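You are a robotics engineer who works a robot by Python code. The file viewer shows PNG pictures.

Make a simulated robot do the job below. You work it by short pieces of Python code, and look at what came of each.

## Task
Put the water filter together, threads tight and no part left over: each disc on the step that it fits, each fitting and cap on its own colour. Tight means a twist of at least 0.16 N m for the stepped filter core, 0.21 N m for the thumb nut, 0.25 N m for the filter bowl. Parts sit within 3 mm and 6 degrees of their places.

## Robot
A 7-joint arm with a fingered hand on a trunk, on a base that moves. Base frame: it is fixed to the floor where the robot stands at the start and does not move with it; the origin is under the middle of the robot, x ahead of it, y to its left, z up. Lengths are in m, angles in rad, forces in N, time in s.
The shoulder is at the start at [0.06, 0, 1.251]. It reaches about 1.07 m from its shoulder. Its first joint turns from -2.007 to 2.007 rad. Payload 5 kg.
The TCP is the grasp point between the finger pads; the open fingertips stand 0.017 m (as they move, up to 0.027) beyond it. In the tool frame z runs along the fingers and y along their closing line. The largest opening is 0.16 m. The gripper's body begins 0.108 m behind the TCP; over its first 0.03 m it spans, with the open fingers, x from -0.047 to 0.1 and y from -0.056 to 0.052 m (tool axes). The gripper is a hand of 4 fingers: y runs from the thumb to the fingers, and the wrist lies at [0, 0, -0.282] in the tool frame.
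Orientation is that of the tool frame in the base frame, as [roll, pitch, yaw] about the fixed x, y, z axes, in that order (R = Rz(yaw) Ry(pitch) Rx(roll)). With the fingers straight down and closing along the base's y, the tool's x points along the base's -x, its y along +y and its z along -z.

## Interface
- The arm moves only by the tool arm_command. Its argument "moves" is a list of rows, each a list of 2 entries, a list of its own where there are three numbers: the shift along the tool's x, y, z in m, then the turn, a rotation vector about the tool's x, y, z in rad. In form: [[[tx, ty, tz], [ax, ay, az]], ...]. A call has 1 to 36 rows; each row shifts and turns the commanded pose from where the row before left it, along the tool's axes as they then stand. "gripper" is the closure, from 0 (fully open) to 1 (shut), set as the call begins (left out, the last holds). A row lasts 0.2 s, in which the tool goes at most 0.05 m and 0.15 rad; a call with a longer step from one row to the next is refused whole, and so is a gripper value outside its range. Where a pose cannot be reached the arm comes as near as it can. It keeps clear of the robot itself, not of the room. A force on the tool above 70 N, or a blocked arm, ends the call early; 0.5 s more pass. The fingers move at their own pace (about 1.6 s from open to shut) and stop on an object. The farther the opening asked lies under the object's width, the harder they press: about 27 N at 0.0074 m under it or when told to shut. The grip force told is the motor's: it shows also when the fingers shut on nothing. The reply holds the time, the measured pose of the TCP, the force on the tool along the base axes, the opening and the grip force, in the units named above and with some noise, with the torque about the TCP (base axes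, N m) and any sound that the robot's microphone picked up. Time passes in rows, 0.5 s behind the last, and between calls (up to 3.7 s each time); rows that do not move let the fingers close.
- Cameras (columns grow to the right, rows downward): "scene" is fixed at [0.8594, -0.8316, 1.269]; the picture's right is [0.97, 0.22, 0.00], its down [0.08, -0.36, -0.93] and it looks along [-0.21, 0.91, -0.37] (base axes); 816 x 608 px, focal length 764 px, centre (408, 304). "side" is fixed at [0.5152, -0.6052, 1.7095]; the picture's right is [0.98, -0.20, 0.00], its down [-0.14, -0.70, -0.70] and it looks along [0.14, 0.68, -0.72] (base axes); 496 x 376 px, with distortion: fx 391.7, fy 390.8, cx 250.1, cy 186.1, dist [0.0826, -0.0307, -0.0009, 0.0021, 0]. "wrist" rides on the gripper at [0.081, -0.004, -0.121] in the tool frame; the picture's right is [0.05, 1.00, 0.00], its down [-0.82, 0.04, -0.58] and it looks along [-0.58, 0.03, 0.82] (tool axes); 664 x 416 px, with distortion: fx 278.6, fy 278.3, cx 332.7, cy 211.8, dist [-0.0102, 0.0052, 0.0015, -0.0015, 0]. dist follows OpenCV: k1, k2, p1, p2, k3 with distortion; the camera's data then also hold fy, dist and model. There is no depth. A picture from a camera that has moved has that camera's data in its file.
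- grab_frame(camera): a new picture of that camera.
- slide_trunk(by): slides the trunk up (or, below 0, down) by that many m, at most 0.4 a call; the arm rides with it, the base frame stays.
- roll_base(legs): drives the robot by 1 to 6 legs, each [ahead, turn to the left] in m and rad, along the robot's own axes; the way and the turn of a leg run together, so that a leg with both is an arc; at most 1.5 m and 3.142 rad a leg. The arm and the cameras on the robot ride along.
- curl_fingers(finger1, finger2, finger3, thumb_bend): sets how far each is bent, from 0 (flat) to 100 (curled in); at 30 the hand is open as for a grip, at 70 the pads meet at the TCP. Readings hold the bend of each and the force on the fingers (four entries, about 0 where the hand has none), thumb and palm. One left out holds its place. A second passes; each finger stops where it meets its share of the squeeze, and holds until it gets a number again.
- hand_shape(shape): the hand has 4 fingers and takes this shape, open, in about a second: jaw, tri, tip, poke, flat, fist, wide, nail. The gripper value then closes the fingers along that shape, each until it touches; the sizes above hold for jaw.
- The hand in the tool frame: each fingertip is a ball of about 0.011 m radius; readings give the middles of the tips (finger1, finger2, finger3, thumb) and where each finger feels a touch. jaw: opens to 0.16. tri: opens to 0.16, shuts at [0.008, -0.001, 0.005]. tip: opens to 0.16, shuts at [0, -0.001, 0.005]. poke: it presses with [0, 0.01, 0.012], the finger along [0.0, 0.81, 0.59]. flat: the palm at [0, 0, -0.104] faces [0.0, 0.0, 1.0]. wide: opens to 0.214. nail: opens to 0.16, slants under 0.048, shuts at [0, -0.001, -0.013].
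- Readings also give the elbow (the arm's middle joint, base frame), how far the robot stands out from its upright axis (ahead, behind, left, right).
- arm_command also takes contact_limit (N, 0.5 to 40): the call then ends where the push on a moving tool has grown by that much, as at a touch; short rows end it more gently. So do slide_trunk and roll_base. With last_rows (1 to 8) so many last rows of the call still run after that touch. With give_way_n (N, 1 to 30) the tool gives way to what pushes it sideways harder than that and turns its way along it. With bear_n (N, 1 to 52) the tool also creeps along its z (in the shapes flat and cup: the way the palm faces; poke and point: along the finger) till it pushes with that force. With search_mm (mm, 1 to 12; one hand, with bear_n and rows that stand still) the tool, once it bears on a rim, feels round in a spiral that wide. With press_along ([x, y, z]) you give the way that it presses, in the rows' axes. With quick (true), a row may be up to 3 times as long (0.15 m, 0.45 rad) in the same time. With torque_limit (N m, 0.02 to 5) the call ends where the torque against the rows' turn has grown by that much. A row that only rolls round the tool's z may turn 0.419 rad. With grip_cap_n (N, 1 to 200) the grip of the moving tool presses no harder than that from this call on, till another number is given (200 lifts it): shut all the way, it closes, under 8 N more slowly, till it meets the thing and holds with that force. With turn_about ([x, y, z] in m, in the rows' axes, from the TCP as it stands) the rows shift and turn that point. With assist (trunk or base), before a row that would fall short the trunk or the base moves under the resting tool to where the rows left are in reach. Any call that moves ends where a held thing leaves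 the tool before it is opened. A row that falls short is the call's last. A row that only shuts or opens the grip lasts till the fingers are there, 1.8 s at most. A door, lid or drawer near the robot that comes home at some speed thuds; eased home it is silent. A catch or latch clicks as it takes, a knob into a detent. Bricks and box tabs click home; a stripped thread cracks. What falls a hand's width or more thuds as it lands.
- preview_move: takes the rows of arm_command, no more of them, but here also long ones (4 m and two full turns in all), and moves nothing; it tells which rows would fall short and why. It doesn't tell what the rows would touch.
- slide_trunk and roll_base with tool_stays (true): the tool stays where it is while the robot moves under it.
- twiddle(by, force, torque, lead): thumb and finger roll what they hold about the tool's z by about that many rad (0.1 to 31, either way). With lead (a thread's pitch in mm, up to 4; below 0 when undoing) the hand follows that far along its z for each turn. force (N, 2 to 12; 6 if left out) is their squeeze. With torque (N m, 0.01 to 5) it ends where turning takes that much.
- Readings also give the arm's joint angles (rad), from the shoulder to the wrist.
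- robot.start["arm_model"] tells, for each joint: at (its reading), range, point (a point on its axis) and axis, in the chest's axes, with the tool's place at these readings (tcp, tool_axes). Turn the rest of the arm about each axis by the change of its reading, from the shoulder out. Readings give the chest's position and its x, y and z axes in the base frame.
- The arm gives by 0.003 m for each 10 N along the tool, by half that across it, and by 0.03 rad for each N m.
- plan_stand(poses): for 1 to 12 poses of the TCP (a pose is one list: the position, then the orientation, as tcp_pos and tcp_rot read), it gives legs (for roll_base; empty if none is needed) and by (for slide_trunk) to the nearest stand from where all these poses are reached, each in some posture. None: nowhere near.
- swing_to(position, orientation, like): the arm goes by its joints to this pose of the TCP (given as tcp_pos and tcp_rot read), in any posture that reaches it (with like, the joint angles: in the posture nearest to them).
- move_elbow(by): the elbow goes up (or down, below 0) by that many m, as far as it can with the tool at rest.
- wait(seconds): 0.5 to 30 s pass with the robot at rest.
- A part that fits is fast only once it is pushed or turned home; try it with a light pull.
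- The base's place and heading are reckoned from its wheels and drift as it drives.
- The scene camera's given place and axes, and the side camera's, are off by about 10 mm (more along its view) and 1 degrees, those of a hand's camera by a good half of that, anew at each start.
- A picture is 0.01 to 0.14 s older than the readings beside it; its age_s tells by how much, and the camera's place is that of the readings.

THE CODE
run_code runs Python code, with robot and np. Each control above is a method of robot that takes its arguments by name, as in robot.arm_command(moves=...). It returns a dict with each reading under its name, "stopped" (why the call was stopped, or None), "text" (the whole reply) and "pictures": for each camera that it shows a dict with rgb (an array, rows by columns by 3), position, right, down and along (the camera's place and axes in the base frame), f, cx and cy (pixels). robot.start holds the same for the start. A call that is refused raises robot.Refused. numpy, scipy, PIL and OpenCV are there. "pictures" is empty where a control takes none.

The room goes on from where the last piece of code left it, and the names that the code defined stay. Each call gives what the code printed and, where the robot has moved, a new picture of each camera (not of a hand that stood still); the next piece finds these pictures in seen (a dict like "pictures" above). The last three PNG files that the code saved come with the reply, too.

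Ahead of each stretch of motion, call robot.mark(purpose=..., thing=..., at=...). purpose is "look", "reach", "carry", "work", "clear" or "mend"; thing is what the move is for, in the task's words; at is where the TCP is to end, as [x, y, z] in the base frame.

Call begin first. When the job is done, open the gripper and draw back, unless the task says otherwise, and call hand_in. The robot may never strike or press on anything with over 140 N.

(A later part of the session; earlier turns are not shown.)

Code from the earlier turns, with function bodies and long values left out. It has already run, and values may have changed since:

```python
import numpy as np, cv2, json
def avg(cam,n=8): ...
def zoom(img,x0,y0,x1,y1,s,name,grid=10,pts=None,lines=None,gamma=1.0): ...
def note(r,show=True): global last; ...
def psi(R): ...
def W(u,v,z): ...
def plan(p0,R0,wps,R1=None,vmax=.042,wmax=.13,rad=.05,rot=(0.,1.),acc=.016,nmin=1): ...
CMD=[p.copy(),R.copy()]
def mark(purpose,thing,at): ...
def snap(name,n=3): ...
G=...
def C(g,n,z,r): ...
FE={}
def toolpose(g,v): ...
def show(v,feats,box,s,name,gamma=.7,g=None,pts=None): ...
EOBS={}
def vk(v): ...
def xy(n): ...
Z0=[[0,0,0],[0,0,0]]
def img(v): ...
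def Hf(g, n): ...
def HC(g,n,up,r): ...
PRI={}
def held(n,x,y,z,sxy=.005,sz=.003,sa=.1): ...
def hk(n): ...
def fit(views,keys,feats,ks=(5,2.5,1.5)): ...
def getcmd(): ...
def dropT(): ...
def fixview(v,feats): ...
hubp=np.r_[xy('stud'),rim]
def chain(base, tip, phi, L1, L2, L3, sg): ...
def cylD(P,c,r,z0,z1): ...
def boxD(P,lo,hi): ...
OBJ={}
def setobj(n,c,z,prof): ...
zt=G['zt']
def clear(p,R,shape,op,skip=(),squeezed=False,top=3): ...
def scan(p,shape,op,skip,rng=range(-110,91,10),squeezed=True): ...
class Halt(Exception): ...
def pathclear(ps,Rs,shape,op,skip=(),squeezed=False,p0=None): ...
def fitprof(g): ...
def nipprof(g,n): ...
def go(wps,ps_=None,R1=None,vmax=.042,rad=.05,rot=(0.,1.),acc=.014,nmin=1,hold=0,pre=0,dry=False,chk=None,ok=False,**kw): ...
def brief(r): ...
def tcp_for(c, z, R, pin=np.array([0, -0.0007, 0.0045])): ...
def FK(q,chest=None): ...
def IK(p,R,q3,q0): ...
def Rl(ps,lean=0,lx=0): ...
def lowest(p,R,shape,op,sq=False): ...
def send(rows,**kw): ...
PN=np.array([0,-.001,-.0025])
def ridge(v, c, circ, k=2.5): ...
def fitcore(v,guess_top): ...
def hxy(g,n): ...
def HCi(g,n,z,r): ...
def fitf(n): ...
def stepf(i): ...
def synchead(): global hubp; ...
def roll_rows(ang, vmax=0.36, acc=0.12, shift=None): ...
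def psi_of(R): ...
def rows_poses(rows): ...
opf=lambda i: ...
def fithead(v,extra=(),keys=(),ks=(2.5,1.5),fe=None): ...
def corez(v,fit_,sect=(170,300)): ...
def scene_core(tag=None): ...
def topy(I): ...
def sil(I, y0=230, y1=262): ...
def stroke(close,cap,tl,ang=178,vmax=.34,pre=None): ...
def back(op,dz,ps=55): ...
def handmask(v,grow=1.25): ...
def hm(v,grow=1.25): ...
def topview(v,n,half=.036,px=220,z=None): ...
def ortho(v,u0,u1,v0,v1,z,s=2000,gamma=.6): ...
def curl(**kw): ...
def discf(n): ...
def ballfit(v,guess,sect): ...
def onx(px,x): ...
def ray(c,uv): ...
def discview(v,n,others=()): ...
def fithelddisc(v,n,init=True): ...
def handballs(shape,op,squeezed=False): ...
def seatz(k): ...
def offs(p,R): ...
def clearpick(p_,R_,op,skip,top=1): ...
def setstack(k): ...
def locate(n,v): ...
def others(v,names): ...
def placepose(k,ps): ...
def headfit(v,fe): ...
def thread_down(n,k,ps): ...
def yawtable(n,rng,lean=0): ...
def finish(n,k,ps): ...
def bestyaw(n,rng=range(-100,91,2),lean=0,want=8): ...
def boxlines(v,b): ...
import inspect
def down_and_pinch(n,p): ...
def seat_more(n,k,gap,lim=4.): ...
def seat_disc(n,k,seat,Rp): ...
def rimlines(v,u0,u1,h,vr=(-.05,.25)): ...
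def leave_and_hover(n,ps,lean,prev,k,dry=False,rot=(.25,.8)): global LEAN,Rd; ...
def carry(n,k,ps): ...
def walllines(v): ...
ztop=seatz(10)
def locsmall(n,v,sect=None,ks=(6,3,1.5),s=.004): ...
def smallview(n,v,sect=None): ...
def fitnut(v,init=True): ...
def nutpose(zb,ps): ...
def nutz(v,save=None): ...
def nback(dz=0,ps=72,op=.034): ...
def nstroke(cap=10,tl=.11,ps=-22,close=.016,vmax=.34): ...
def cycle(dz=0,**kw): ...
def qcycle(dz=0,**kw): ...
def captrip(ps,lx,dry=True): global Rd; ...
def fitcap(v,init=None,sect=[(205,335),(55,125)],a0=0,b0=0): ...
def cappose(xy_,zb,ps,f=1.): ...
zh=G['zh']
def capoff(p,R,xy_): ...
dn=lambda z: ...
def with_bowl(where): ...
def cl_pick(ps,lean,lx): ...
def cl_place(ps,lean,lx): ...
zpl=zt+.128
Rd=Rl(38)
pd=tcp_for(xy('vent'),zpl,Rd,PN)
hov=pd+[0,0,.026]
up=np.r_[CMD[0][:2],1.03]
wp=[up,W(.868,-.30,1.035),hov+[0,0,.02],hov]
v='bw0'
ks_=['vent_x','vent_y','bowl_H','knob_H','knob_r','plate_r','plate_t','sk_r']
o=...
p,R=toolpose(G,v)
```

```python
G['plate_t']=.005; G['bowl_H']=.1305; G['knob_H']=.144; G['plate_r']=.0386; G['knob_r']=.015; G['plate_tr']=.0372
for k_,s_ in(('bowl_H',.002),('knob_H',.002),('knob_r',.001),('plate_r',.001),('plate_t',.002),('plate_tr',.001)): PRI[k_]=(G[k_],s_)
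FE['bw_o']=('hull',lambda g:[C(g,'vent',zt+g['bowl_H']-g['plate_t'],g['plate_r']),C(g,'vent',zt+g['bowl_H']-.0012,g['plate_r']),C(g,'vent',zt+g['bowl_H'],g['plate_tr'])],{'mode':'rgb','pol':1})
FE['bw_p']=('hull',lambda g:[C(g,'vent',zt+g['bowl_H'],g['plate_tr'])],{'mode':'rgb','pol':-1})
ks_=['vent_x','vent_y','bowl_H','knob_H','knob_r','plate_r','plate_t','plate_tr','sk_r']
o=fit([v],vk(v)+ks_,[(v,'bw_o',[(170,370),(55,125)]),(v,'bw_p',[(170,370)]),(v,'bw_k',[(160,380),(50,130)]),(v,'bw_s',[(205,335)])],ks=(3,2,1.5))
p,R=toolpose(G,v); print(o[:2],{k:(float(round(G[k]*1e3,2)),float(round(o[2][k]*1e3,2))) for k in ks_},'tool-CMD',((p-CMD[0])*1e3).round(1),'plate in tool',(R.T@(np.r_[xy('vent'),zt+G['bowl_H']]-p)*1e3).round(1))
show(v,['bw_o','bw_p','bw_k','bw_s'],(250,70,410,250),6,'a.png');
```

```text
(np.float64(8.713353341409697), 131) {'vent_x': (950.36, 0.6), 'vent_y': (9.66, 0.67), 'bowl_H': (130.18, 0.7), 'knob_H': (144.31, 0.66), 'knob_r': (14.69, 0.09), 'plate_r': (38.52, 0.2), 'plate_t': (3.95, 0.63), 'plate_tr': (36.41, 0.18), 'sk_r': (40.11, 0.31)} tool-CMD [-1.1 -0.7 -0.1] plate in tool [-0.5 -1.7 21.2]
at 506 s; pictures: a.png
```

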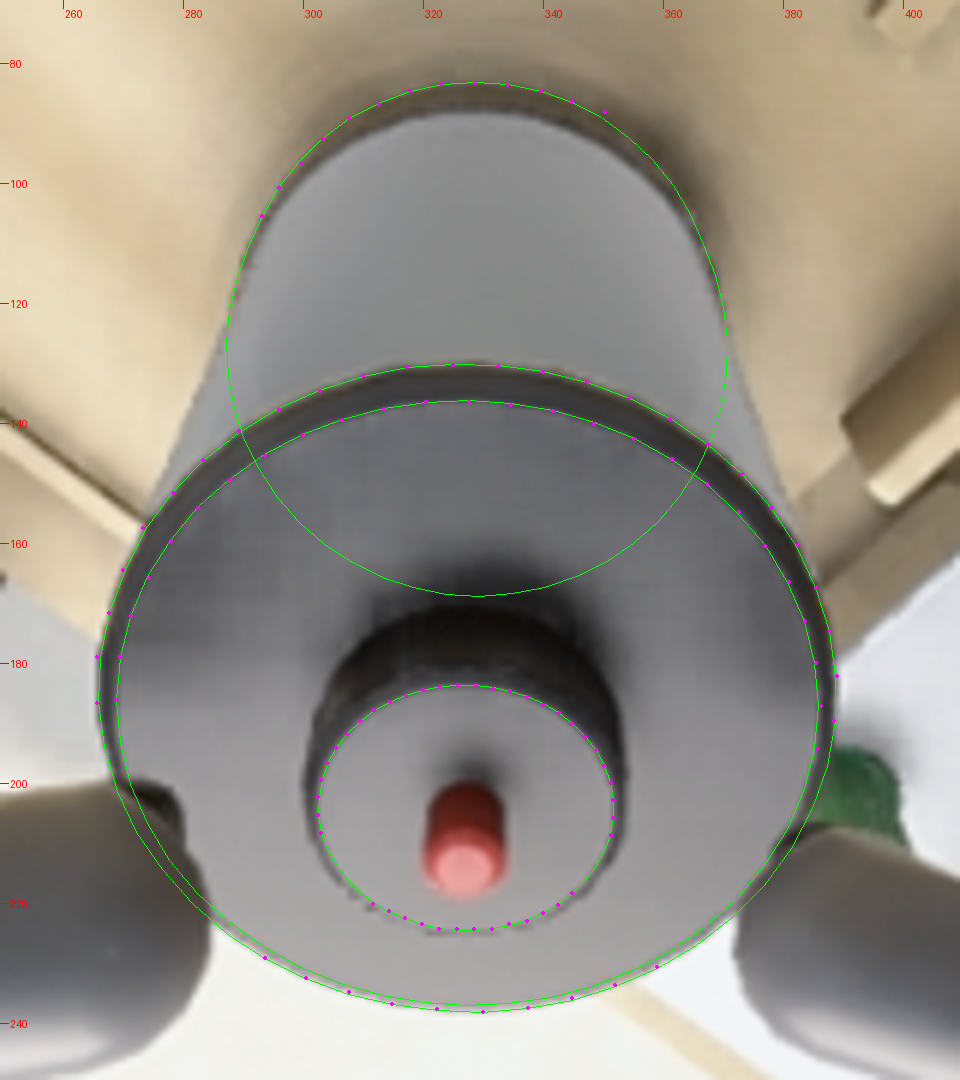

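```python
zpl=zt+G['bowl_H']; BOWLP=[(.0401,0,.1302),(.0165,0,.1443),(.004,0,.1545)]; setobj('bowl',xy('vent'),zt,BOWLP)
PB=np.array([0,-.0005,-.002]); pd=tcp_for(xy('vent'),zpl,Rd,PB); CMD[0]=CMD[0]+(p-CMD[0])*[.8,.8,1]
r=go([pd+[0,0,.017],pd-[0,0,.002]],vmax=.004,acc=.004,rad=.002,contact_limit=2.5,gripper=1-.043/.16)
v='bw1'; snap(v,4)
o=fit([v],vk(v),[(v,'bw_o',[(200,340),(55,125)]),(v,'bw_p',[(200,340)]),(v,'bw_k',[(200,340),(50,130)]),(v,'bw_s',[(205,335)])],ks=(3,2,1.5))
p,R=toolpose(G,v); d=R.T@(np.r_[xy('vent'),zpl]-p); print(o[:2],'tool-CMD',((p-CMD[0])*1e3).round(1),'plate in tool',(d*1e3).round(1),'tilt',R[:2,2])
show(v,['bw_o','bw_p','bw_k','bw_s'],(240,80,420,290),5,'a.png');
```

```text
t 508.1 stop: stopped in row 7: the force on the tool changed by as much as was asked; the commanded pos | tcp [0.9498 0.0091 0.9751] uv [ 0.8666 -0.3888] psi 37.8 tilt [ 0.     -0.0034] | d_cmd [-0.1 -0.8  2.5]
   F [-1.2, -0.4, 1.0] M [-0.01, 0.03, 0.02] open 0.0423 grip 0.2 ff [0.0, 1.7, 0.0, 0.1, 0.1, 0.1] j7 -2.48
   tips [[0.03, 0.1255, -0.0151], [0.0002, 0.0316, -0.0119], [-0.0296, 0.1253, -0.0159], [0.0007, -0.0345, -0.0139]] {'touch': [None, [-0.002, 0.0262, -0.001], None, None]}
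(np.float64(10.43960566944948), 102) tool-CMD [-0.   0.4  0.8] plate in tool [-0.4 -0.4 -0.8] tilt [ 0.0004 -0.003 ]
at 508 s; pictures: scene, wrist, side, a.png
```

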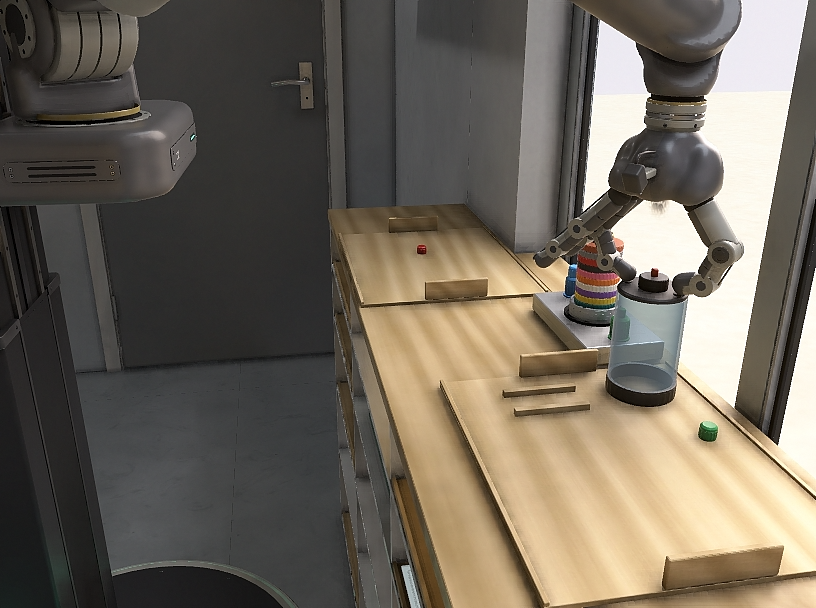

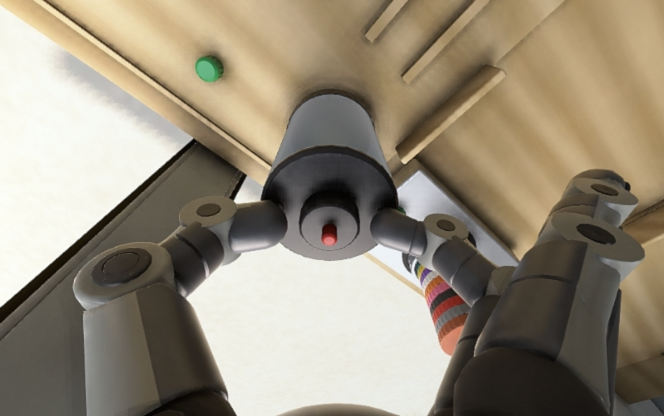

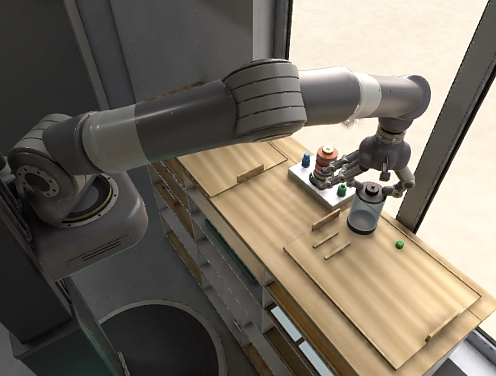

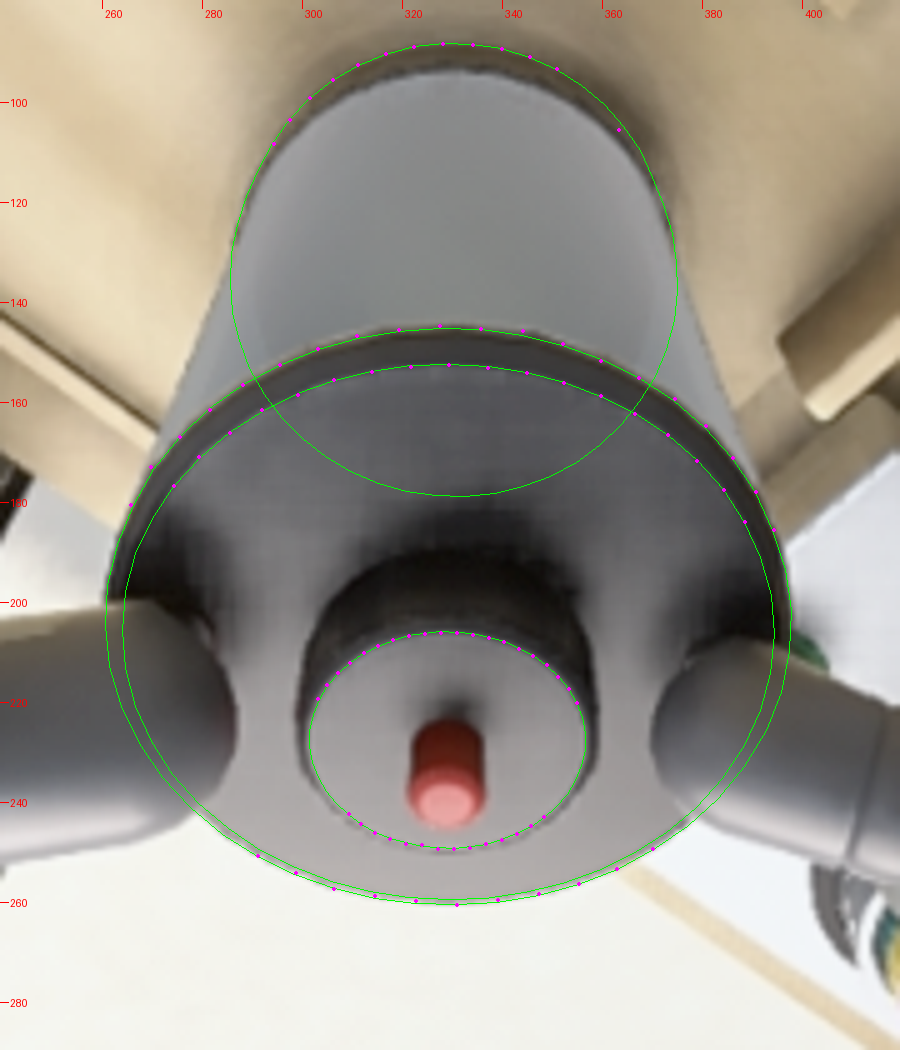

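```python
CMD[:]=getcmd()
r=send([[[-.0003,0,.0007],[0,0,0]],[[0,0,.0004],[0,0,0]],Z0],gripper=1-.014/.16,grip_cap_n=14)
ff=r['finger forces']
if min(ff[1],ff[4])<5 or not .022<r['opening']<.034: raise Halt('doubtful pinch')
OBJ.pop('bowl',None); mark('carry','filter bowl',np.r_[hubp[:2],zh+.135])
r=send([dn(-z) for z in(.002,.005,.007,.006)]+[Z0]*2)
def fitbowl(v,init=False,skirt=True,save='a.png'):
    if init: held('hw',0,-.0005,-.0015,sxy=.002,sz=.001,sa=.04)
    H=G['bowl_H']
    FE['hw']=('hull',lambda g:[HC(g,'hw',-g['plate_t'],g['plate_r']),HC(g,'hw',-.0012,g['plate_r']),HC(g,'hw',0,g['plate_tr'])],{'mode':'rgb','pol':1})
    FE['hw_p']=('hull',lambda g:[HC(g,'hw',0,g['plate_tr'])],{'mode':'rgb','pol':-1})
    FE['hw_k']=('hull',lambda g:[HC(g,'hw',g['knob_H']-H,g['knob_r']-.0003)],{'mode':'rgb','pol':-1})
    FE['hw_s']=('hull',lambda g:[HC(g,'hw',-H,g['sk_r']),HC(g,'hw',-H+.016,g['sk_r'])],{'mode':'rgb','pol':1})
    T='T'+v; fs=[(T,'hw',[(200,340),(60,120)]),(T,'hw_p',[(200,340)]),(T,'hw_k',[(205,335),(55,125)])]+([(T,'hw_s',[(205,335)])] if skirt else [])
    o=fit([T],hk('hw'),fs,ks=(3,2,1.5))
    print('held',o[:2],{k[3:]:(float(round(G[k]*1e3,2)),float(round(o[2][k]*1e3,2))) for k in o[2]})
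    im=show(T,['hw','hw_p','hw_k','hw_s'],(240,70,420,280),5,save); dropT(); return im
snap('bw2',4); fitbowl('bw2',True);
```

```text
t 509.5 stop:  | tcp [0.9503 0.0113 0.9753] uv [ 0.868 -0.387] psi 37.8 tilt [ 0.0009 -0.0039] | d_cmd [-1.  -0.1  1.1]
   F [0.0, -1.1, 0.9] M [0.01, -0.01, -0.01] open 0.0279 grip 13.7 ff [0.0, 11.2, 0.0, 0.0, 11.2, 0.0] j7 -2.475
   tips [[0.0301, 0.1079, -0.0018], [0.0003, 0.0225, -0.0128], [-0.0304, 0.1077, -0.0023], [0.0003, -0.0273, -0.0153]] {'touch': [None, [0.0008, 0.0155, -0.0115], None, [0.0002, -0.0179, -0.0146]]}
t 511.1 stop:  | tcp [0.9512 0.0123 0.9945] uv [ 0.8692 -0.3865] psi 37.8 tilt [-0.0009 -0.0052] | d_cmd [-0.1  0.9  0.3]
   F [0.9, 0.1, -1.8] M [0.02, 0.01, 0.02] open 0.0268 grip 14.1 ff [0.0, 10.9, 0.0, 0.0, 11.1, 0.1] j7 -2.496
   tips [[0.0301, 0.0949, 0.005], [0.0001, 0.023, -0.0121], [-0.0297, 0.0955, 0.0046], [0.0003, -0.0273, -0.0153]] {'mean force': [0.0, -0.35, -1.15], 'touch': [None, [0.0012, 0.015, -0.0118], None, [0.0001, -0.0168, -0.0138]]}
held (np.float64(11.623789313246894), 101) {'x': (0.22, 0.09), 'y': (-1.05, 0.06), 'z': (-1.29, 0.16), 'a': (10.96, 1.29), 'b': (-2.12, 0.83)}
at 511 s; pictures: scene, wrist, side, a.png
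```

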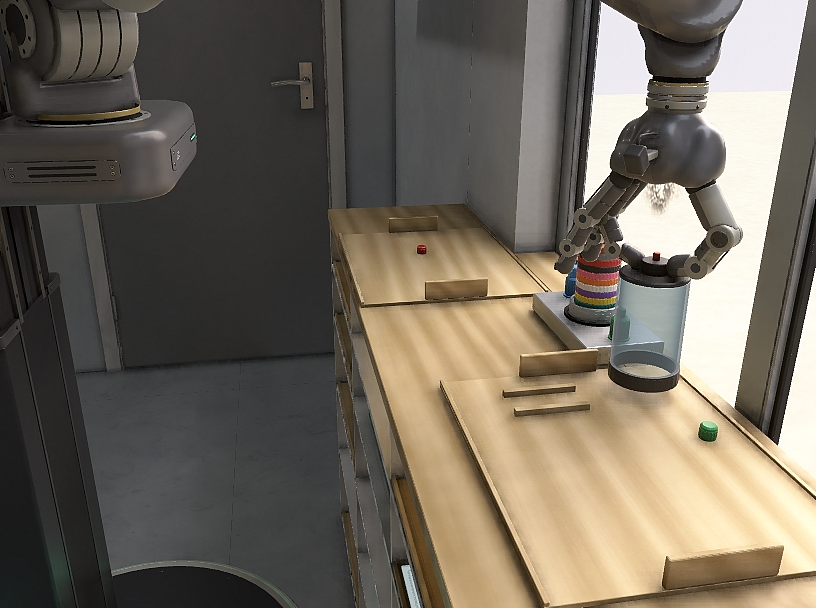

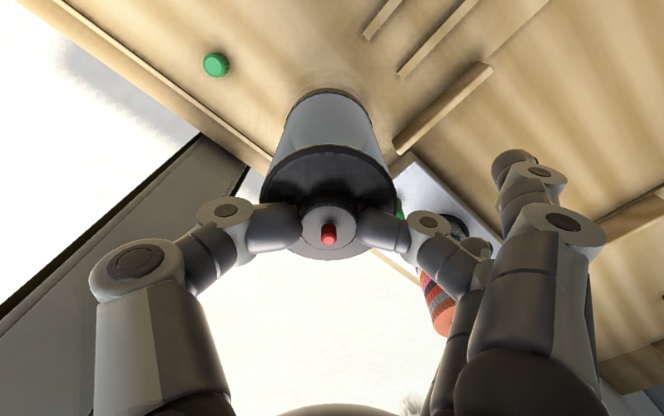

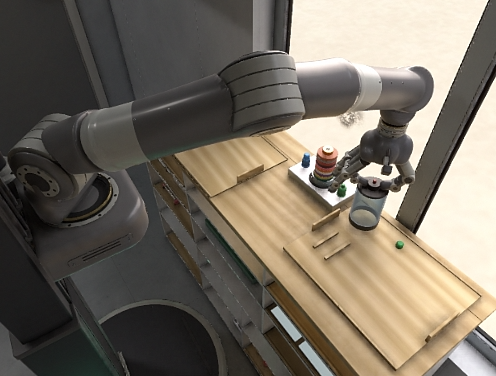

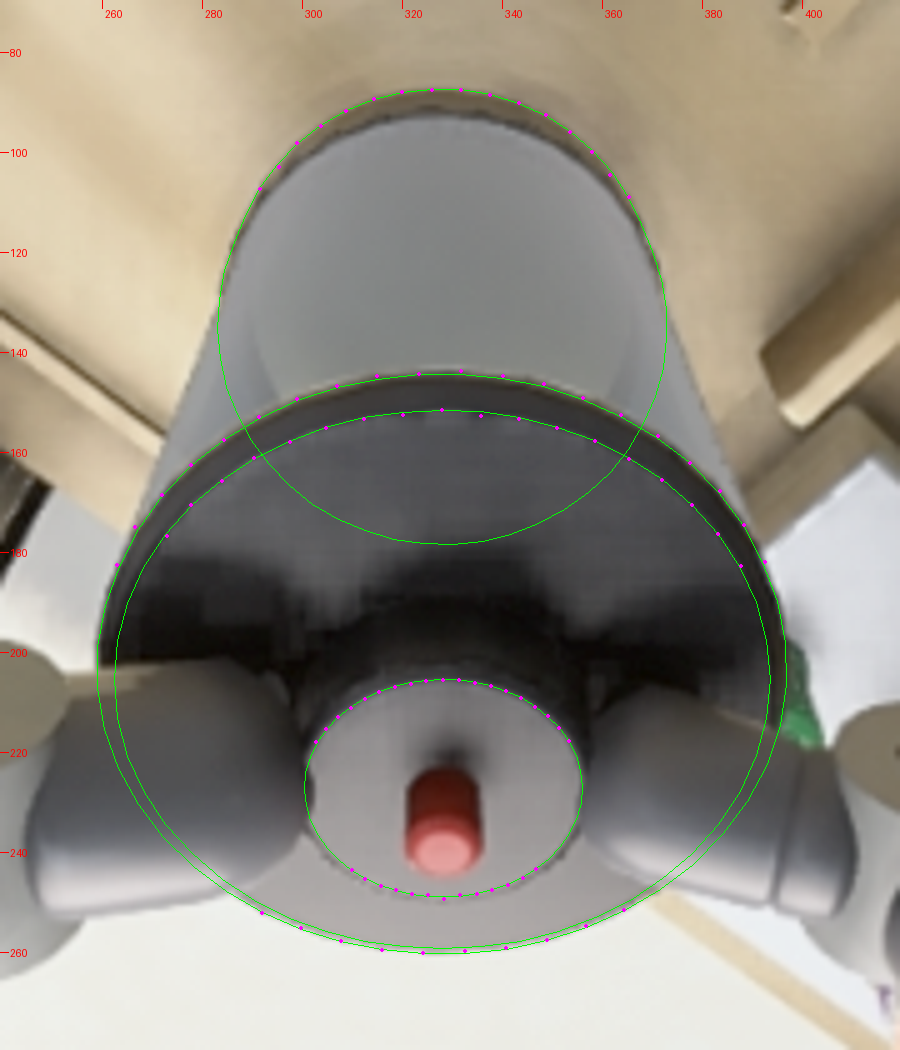

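```python
def bowlpose(zb,ps,xy_=None):
    o_,Ro=Hf(G,'hw'); R=Rl(ps)@Ro.T; c=np.r_[(hubp[:2] if xy_ is None else xy_),zb+G['bowl_H']]; return c-R@o_,R
def bowlclear(ps_,Rs_):
    o_,Ro=Hf(G,'hw'); a=np.linspace(0,2*np.pi,48,endpoint=False); best={}
    P0=np.array([[r_*np.cos(t),r_*np.sin(t),z] for t in a for r_,z in((.0401,.1302),(.035,.1302),(.0401,.11),(.0385,.08),(.0385,.04))])
    pp=np.array(ps_); 
    for i in range(len(pp)-1):
        for t in np.linspace(0,1,5):
            P=pp[i]*(1-t)+pp[i+1]*t+(o_+P0@Ro.T)@Rs_[i].T
            for n,L in OBJ.items():
                d=np.min([cylD(P,*c) for c in L])
                if d<best.get(n,(9,))[0]: best[n]=(round(float(d),4),i)
    return sorted((v,k) for k,v in best.items())[:4]
hovp,Rp=bowlpose(ztop+.007,70)
wp=[CMD[0]+[0,0,.07],W(.876,-.345,1.152),np.r_[hovp[:2],1.152],hovp]
kw=dict(R1=Rp,rot=(.25,.9),rad=.04,vmax=.032,acc=.007)
ps_,Rs_=plan(CMD[0],CMD[1],wp,**kw); print(bowlclear([CMD[0]]+list(ps_),[CMD[1]]+list(Rs_)))
go(wp,chk=('nail2',.028,[],True),dry=True,**kw)
```

```text
[((0.0097, 13), 'stack'), ((0.02, 13), 'nutS'), ((0.0269, 10), 'core'), ((0.051, 0), 'gport')]
14 rows; clearance [(12.2, 'pane', 'th', 13), (15.3, 'post', 'th', 6), (61.0, 'stack', 'f3', 1), (71.3, 'nutS', 'f3', 1)]
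every row is in reach
at 511 s; pictures: scene, wrist, side
```

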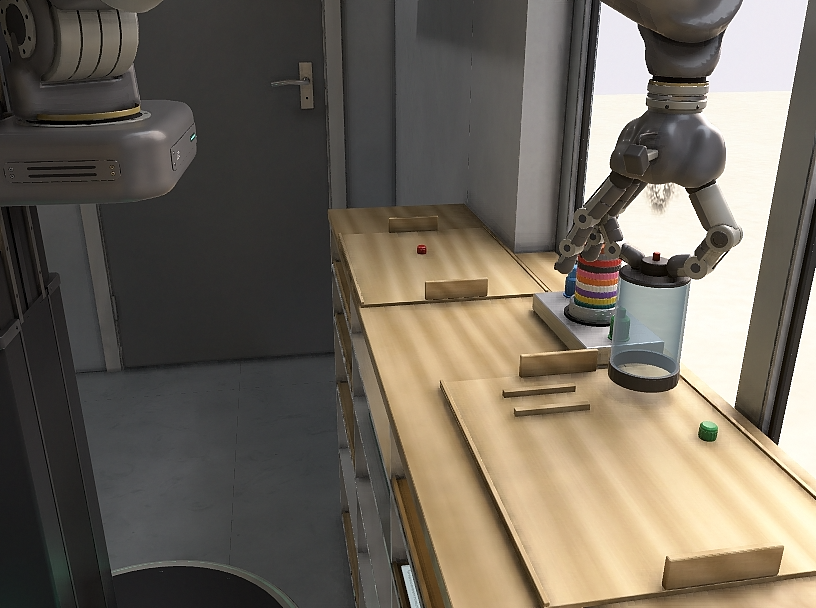

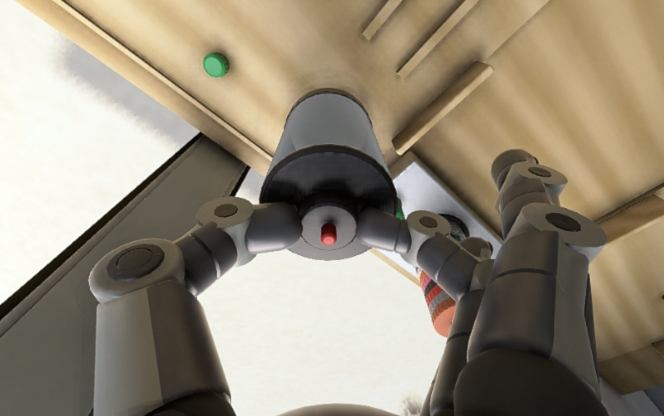

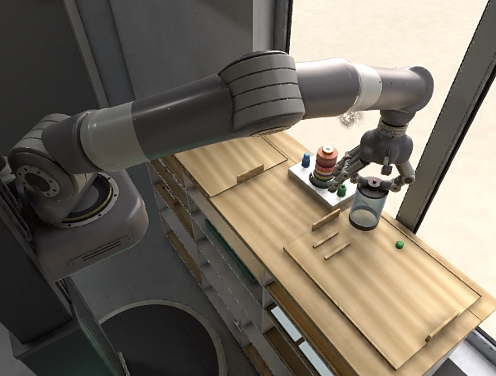

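```python
kw['rot']=(.33,.95)
go(wp,chk=('nail2',.028,[],True),**kw)
v='bw3'; snap(v,4); fitbowl(v,save='a.png')
show(v,['rs','mg','mb','topf'],(200,0,460,200),4,'b.png')
q,_=avg('scene',6); zoom(q['rgb'],540,200,670,340,7,'c.png');
```

```text
14 rows; clearance [(12.2, 'pane', 'th', 13), (18.0, 'post', 'th', 6), (61.0, 'stack', 'f3', 1), (71.3, 'nutS', 'f3', 1)]
every row is in reach
t 514.4 stop:  | tcp [0.891  0.1818 1.1127] uv [ 0.8854 -0.2073] psi 69.8 tilt [-0.0126 -0.001 ] | d_cmd [-0.2  0.1  1. ]
   F [0.4, -0.9, -1.2] M [0.01, 0.01, 0.0] open 0.0268 grip 13.8 ff [0.0, 11.0, 0.1, 0.0, 11.2, 0.1] j7 -2.876
   tips [[0.0301, 0.0949, 0.005], [0.0001, 0.023, -0.0121], [-0.0297, 0.0955, 0.0046], [0.0003, -0.0273, -0.0153]] {'touch': [None, [0.0012, 0.0148, -0.0121], None, [-0.0001, -0.0171, -0.0141]]}
held (np.float64(20.179573238106688), 85) {'x': (0.12, 0.1), 'y': (-1.19, 0.07), 'z': (-1.12, 0.17), 'a': (13.37, 1.6), 'b': (-4.14, 1.09)}
at 514 s; pictures: scene, wrist, side, a.png, b.png, c.png
```

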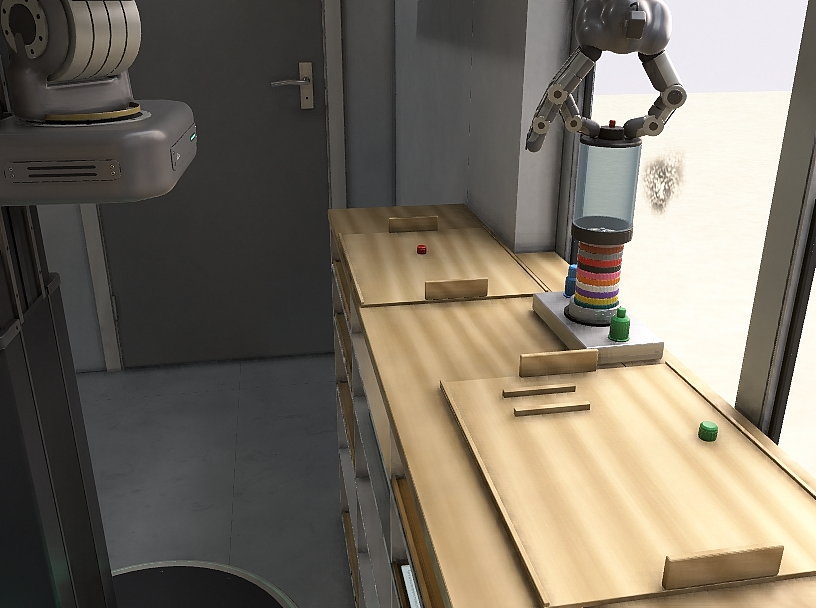

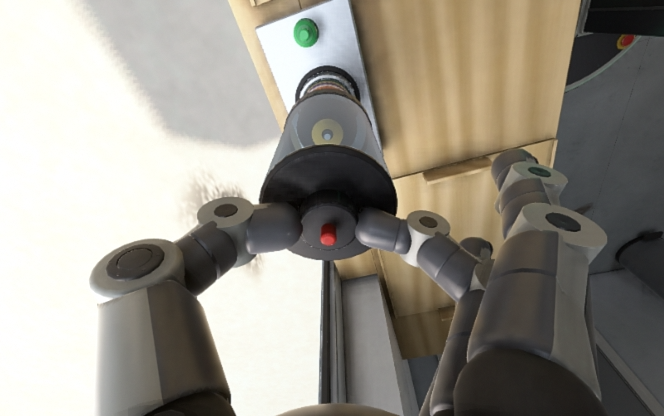

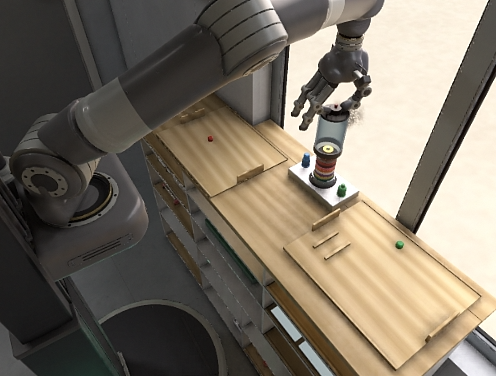

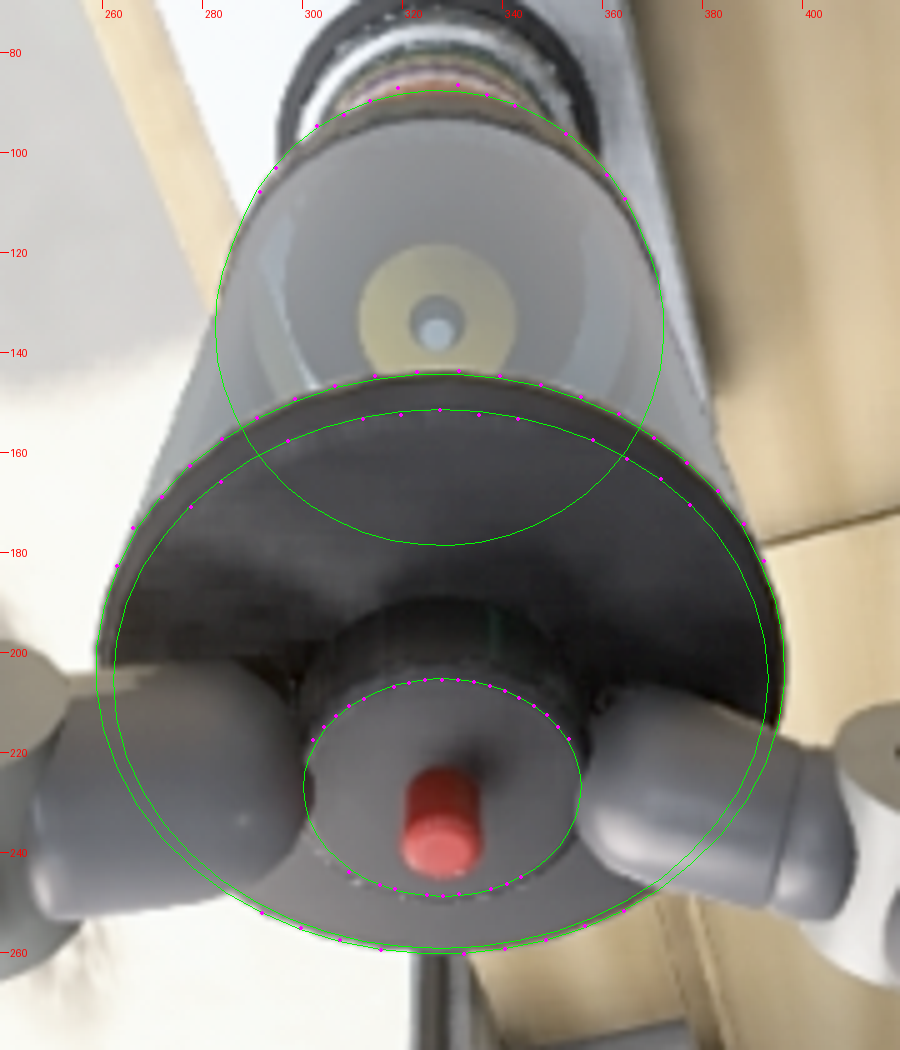

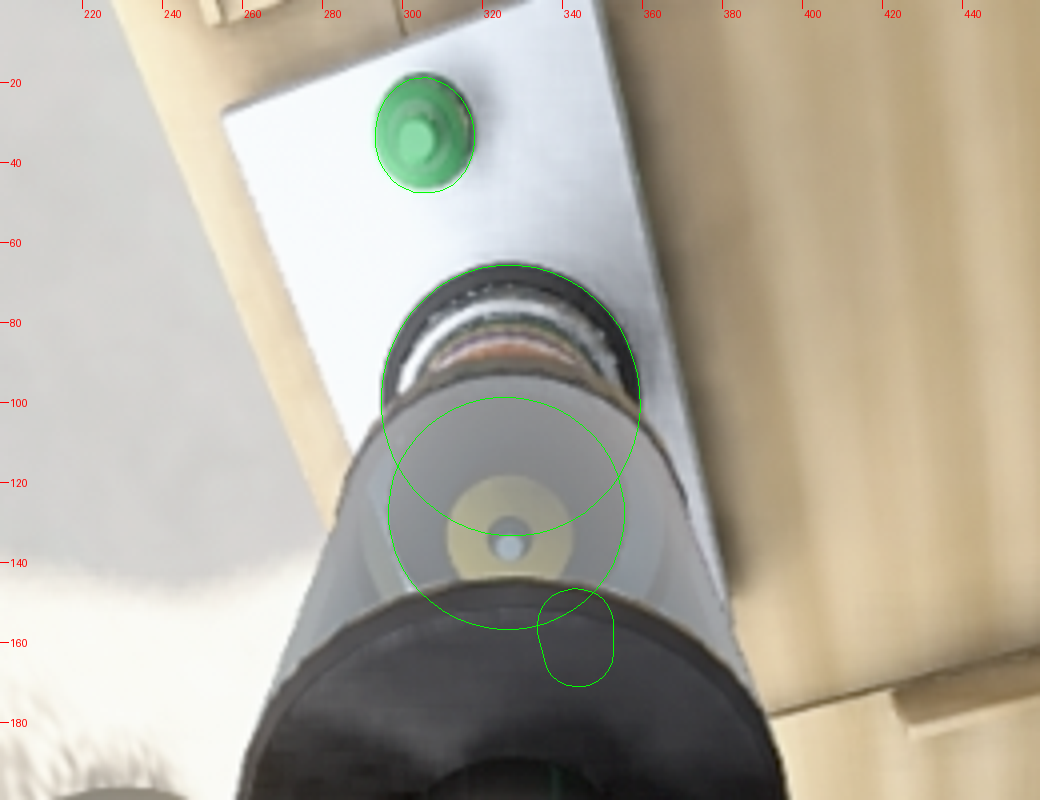

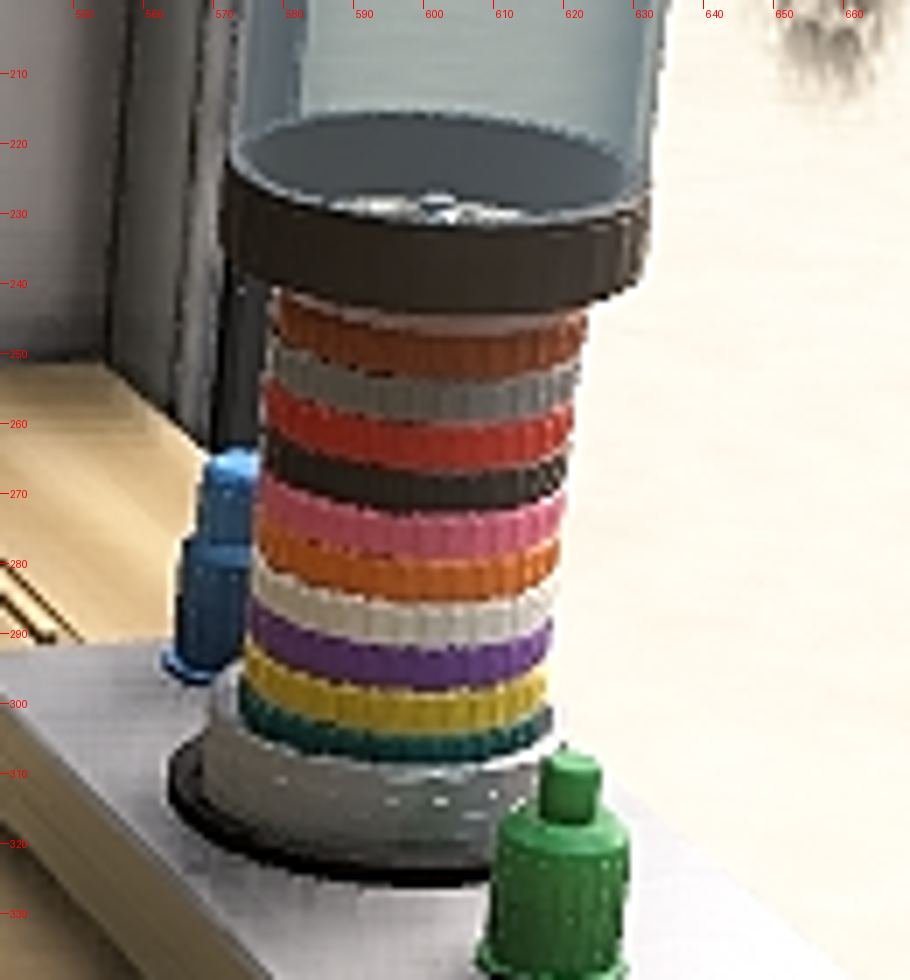

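```python
for k_,x in zip(hk('hw'),(.0002,-.0011,-.00125,.0116,-.0025)): G[k_]=x
def bowloff(p,R):
    o_,Ro=Hf(G,'hw'); c=p+R@(o_+Ro[:,2]*G['bowl_H']); print('   rim-hub xy',((c[:2]-hubp[:2])*1e3).round(2),'rim above plate',round((c[2]-zh)*1e3,1),'tilt',((R@Ro)[:2,2]*1e3).round(0)); return c
p,R=fithead(v,fe=[('rs',[(185,355)]),('mg',)]); c=bowloff(p,R)
CMD[0]=CMD[0]+(p-CMD[0])*[.5,.5,.5]
end,Rp=bowlpose(zh+.029,70)
go([end+[0,0,.07],end],R1=Rp,rot=(0,.2),vmax=.02,acc=.006,rad=.003,chk=('nail2',.028,[],True))
v='bw4'; snap(v,4); fitbowl(v,skirt=False,save=None)
p,R=fithead(v,fe=[('mg',)]); c=bowloff(p,R)
show(v,['rs','mg'],(250,10,410,150),6,'a.png')
q,_=avg('scene',8); zoom(q['rgb'],550,270,650,345,9,'b.png'); q,_=avg('side',8); zoom(q['rgb'],295,150,355,205,15,'c.png');
```

```text
bw3 (np.float64(6.298241243705312), 71) tool-CMD [-0.45  0.26  1.17] hub in tool [ 0.5  -1.5  -0.02] {}
   rim-hub xy [-0.67  0.76] rim above plate 115.9 tilt [-2.  4.]
7 rows; clearance [(12.2, 'pane', 'th', 2), (38.4, 'core', 'th', 7), (40.7, 'nutS', 'th', 7), (52.3, 'stack', 'th', 7)]
every row is in reach
t 516.5 stop:  | tcp [0.8907 0.1802 1.0254] uv [ 0.8845 -0.2087] psi 70.3 tilt [-0.0121 -0.0061] | d_cmd [-0.5 -1.4 -0.5]
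   F [-0.2, -0.2, -2.1] M [-0.02, -0.03, -0.01] open 0.0268 grip 13.9 ff [0.0, 10.9, 0.0, 0.0, 11.2, 0.0] j7 -2.772
   tips [[0.0301, 0.0949, 0.005], [0.0001, 0.023, -0.0121], [-0.0297, 0.0955, 0.0046], [0.0003, -0.0273, -0.0153]] {'touch': [None, [0.001, 0.0155, -0.0118], None, [-0.0003, -0.0172, -0.014]]}
held (np.float64(8.132421786643024), 73) {'x': (0.31, 0.13), 'y': (-1.16, 0.08), 'z': (-1.24, 0.19), 'a': (9.23, 6.03), 'b': (3.58, 3.21)}
bw4 (np.float64(2.660324661748411), 54) tool-CMD [-0.4  -0.65 -0.36] hub in tool [-0.41 -1.57 -0.02] {}
   rim-hub xy [-0.7  -1.91] rim above plate 28.6 tilt [-3. -9.]
at 516 s; pictures: scene, wrist, side, a.png, b.png, c.png
```

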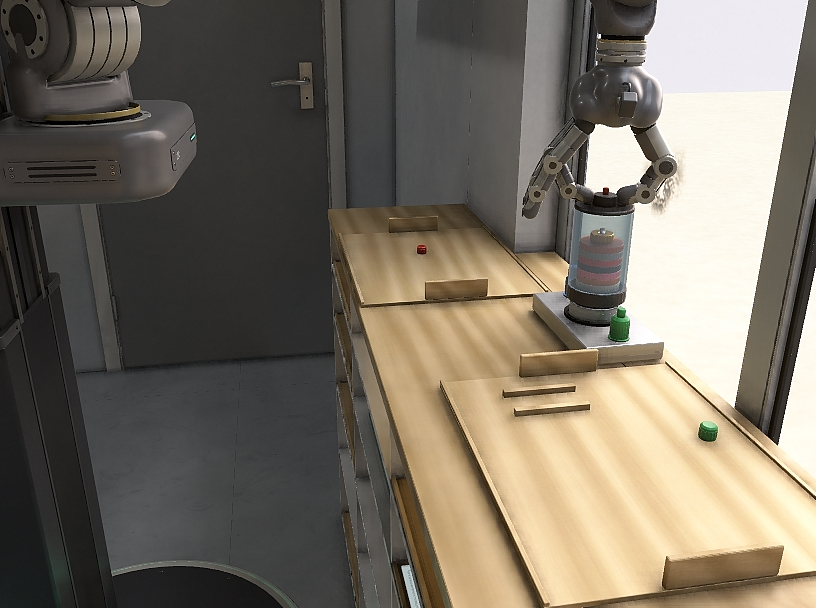

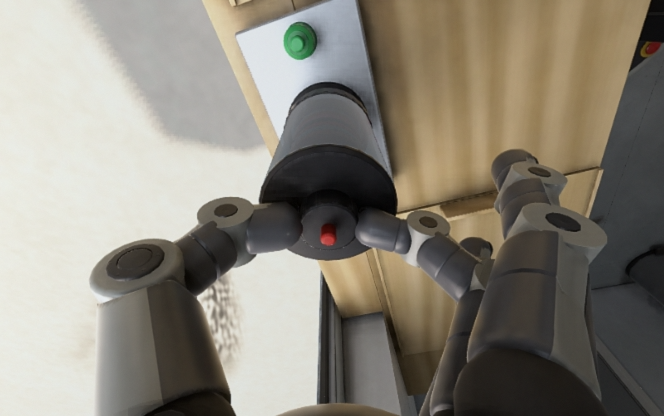

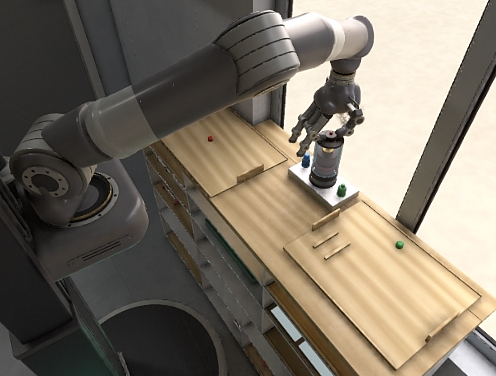

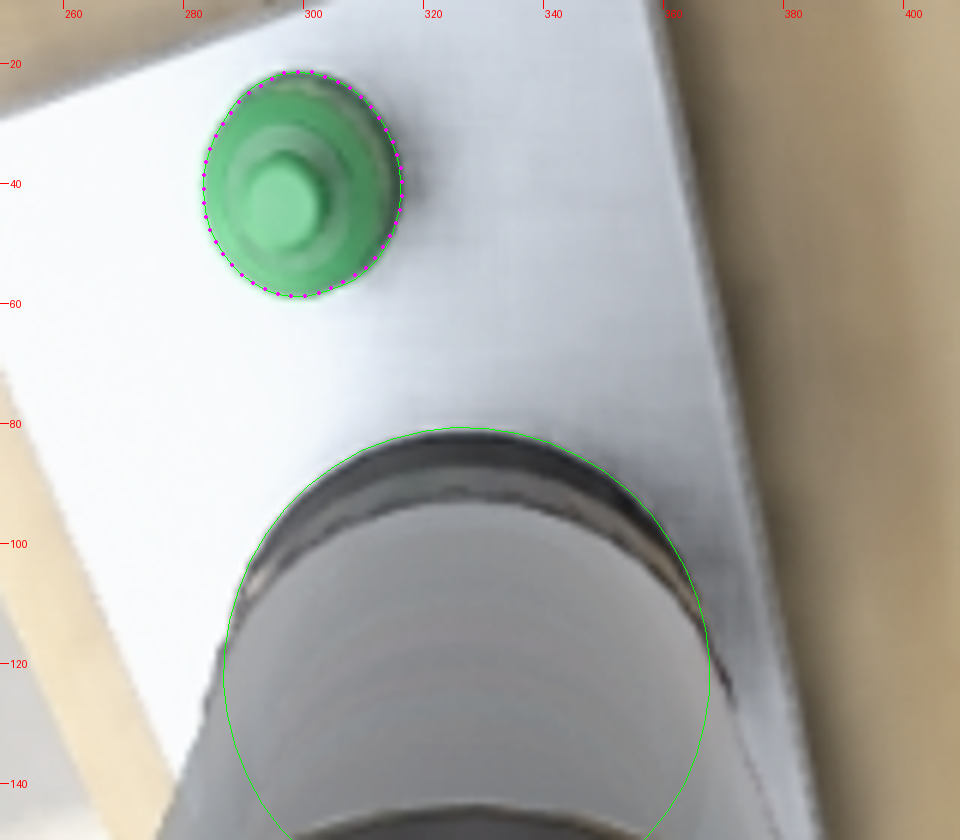

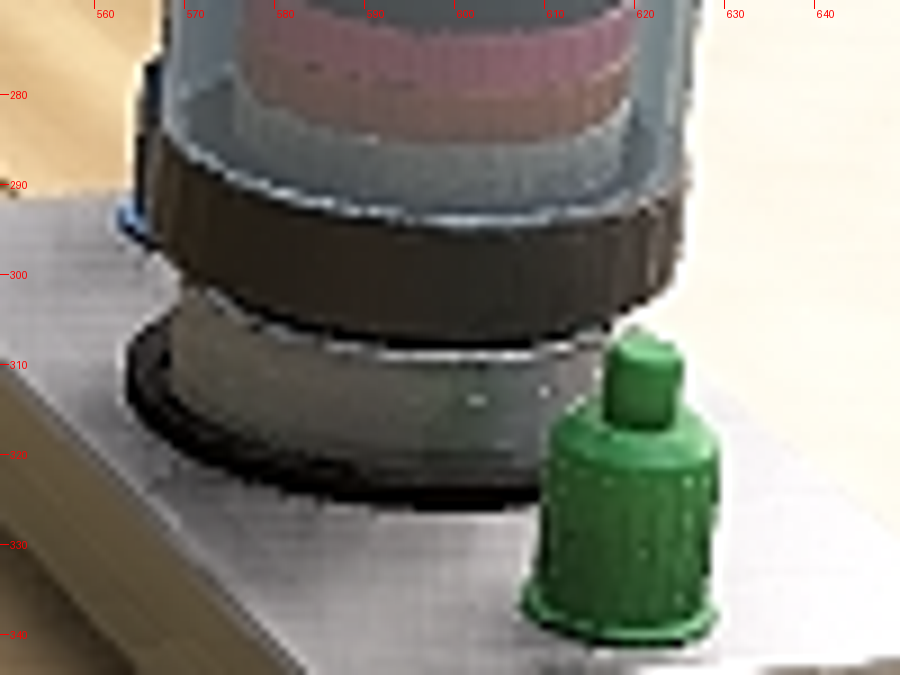

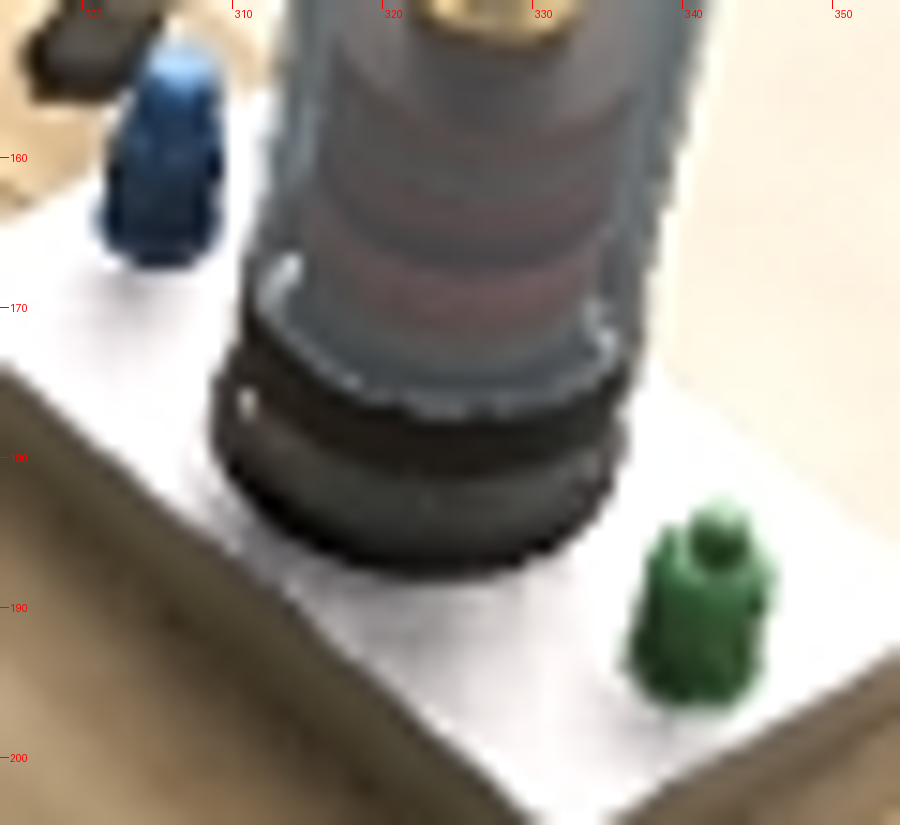

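```python
def rimfit(v,save='a.png'):
    H=G['bowl_H']; FE['hw_s2']=('hull',lambda g:[HC(g,'hw',-H,g['sk_r']),HC(g,'hw',-H+.016,g['sk_r'])],{'mode':'rgb','pol':-1})
    T='T'+v; o=fit([T],hk('hw'),[(T,'hw',[(200,340),(60,120)]),(T,'hw_p',[(200,340)]),(T,'hw_k',[(205,335),(55,125)]),(T,'hw_s2',[(225,315)])],ks=(2,1.5))
    print('held',o[:2],{k[3:]:(float(round(G[k]*1e3,2)),float(round(o[2][k]*1e3,2))) for k in o[2]})
    show(T,['hw_s2'],(275,70,380,140),9,save); dropT()
for k_,x in zip(hk('hw'),(.0002,-.0011,-.00125,.0116,-.0025)): G[k_]=x
rimfit('bw4')
p,R=fithead('bw4',fe=[('mg',),('rs',[(210,330)])]); c=bowloff(p,R)
```

```text
held (np.float64(10.096433036312982), 85) {'x': (0.16, 0.09), 'y': (-1.18, 0.07), 'z': (-1.06, 0.17), 'a': (11.6, 1.62), 'b': (-1.88, 0.83)}
bw4 (np.float64(5.68606808459863), 70) tool-CMD [-0.35 -0.77 -0.82] hub in tool [-0.54 -1.53 -0.02] {}
   rim-hub xy [-0.38 -1.2 ] rim above plate 28.0 tilt [-1. -4.]
at 516 s; pictures: a.png
```

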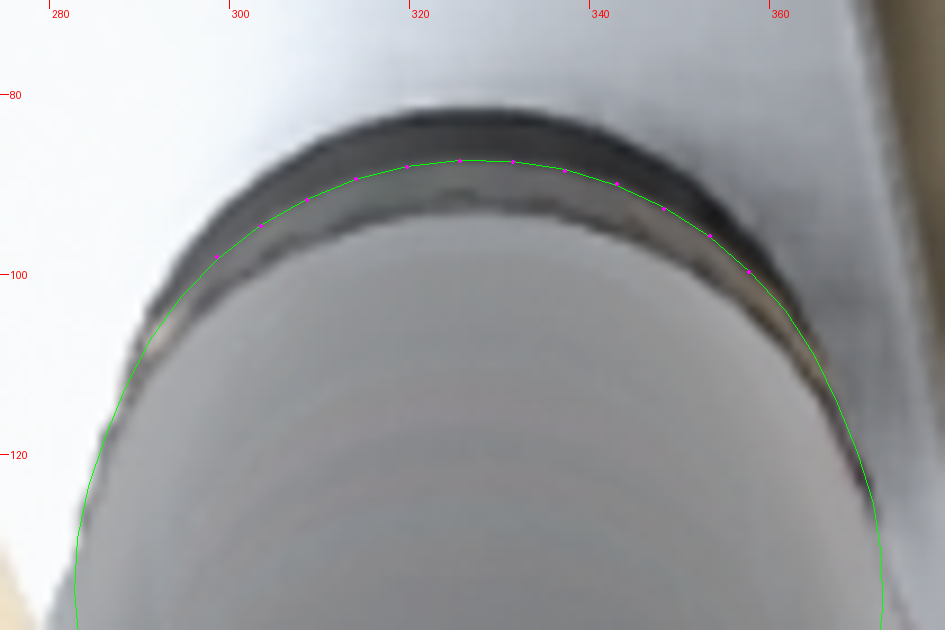

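```python
end,Rp=bowlpose(zh+.004,70); a1,_=bowlpose(zh+.0255,70); cor=np.array([.0003,.0009,0]); CMD[0]=CMD[0]+[0,0,-.0005]
mark('work','filter bowl',end)
r=go([a1+cor,end+cor],R1=Rp,vmax=.0028,acc=.0028,rad=.001,contact_limit=3)
v='bw5'; snap(v,4); rimfit(v); p,R=fithead(v,fe=[('mg',),('rs',[(225,315)])]); c=bowloff(p,R)
q,_=avg('scene',8); zoom(q['rgb'],550,270,650,345,9,'b.png');
```

```text
t 518.1 stop: stopped in row 6: the force on the tool changed by as much as was asked; the commanded pos | tcp [0.8925 0.1822 1.0148] uv [ 0.8869 -0.2076] psi 70.2 tilt [-0.0119 -0.0081] | d_cmd [ 1.1 -0.3 13.7]
   F [1.4, 0.8, -1.5] M [0.02, -0.07, -0.02] open 0.0267 grip 14.1 ff [0.1, 10.6, 0.1, 0.0, 13.6, 0.0] j7 -2.756
   tips [[0.0302, 0.0943, 0.0044], [-0.0002, 0.0232, -0.0134], [-0.0306, 0.0943, 0.0053], [0.0003, -0.027, -0.014]] {'touch': [None, [0.0004, 0.0148, -0.0129], None, [-0.0004, -0.017, -0.0132]]}
held (np.float64(9.313380848680152), 82) {'x': (0.14, 0.1), 'y': (-1.59, 0.07), 'z': (-1.0, 0.17), 'a': (7.93, 1.65), 'b': (-6.66, 0.84)}
bw5 (np.float64(5.64988104893781), 66) tool-CMD [-1.12 -0.14 -0.59] hub in tool [ 0.61 -0.88 -0.01] {}
   rim-hub xy [0.19 0.47] rim above plate 17.0 tilt [-4. -1.]
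at 518 s; pictures: scene, wrist, side, a.png, b.png
```

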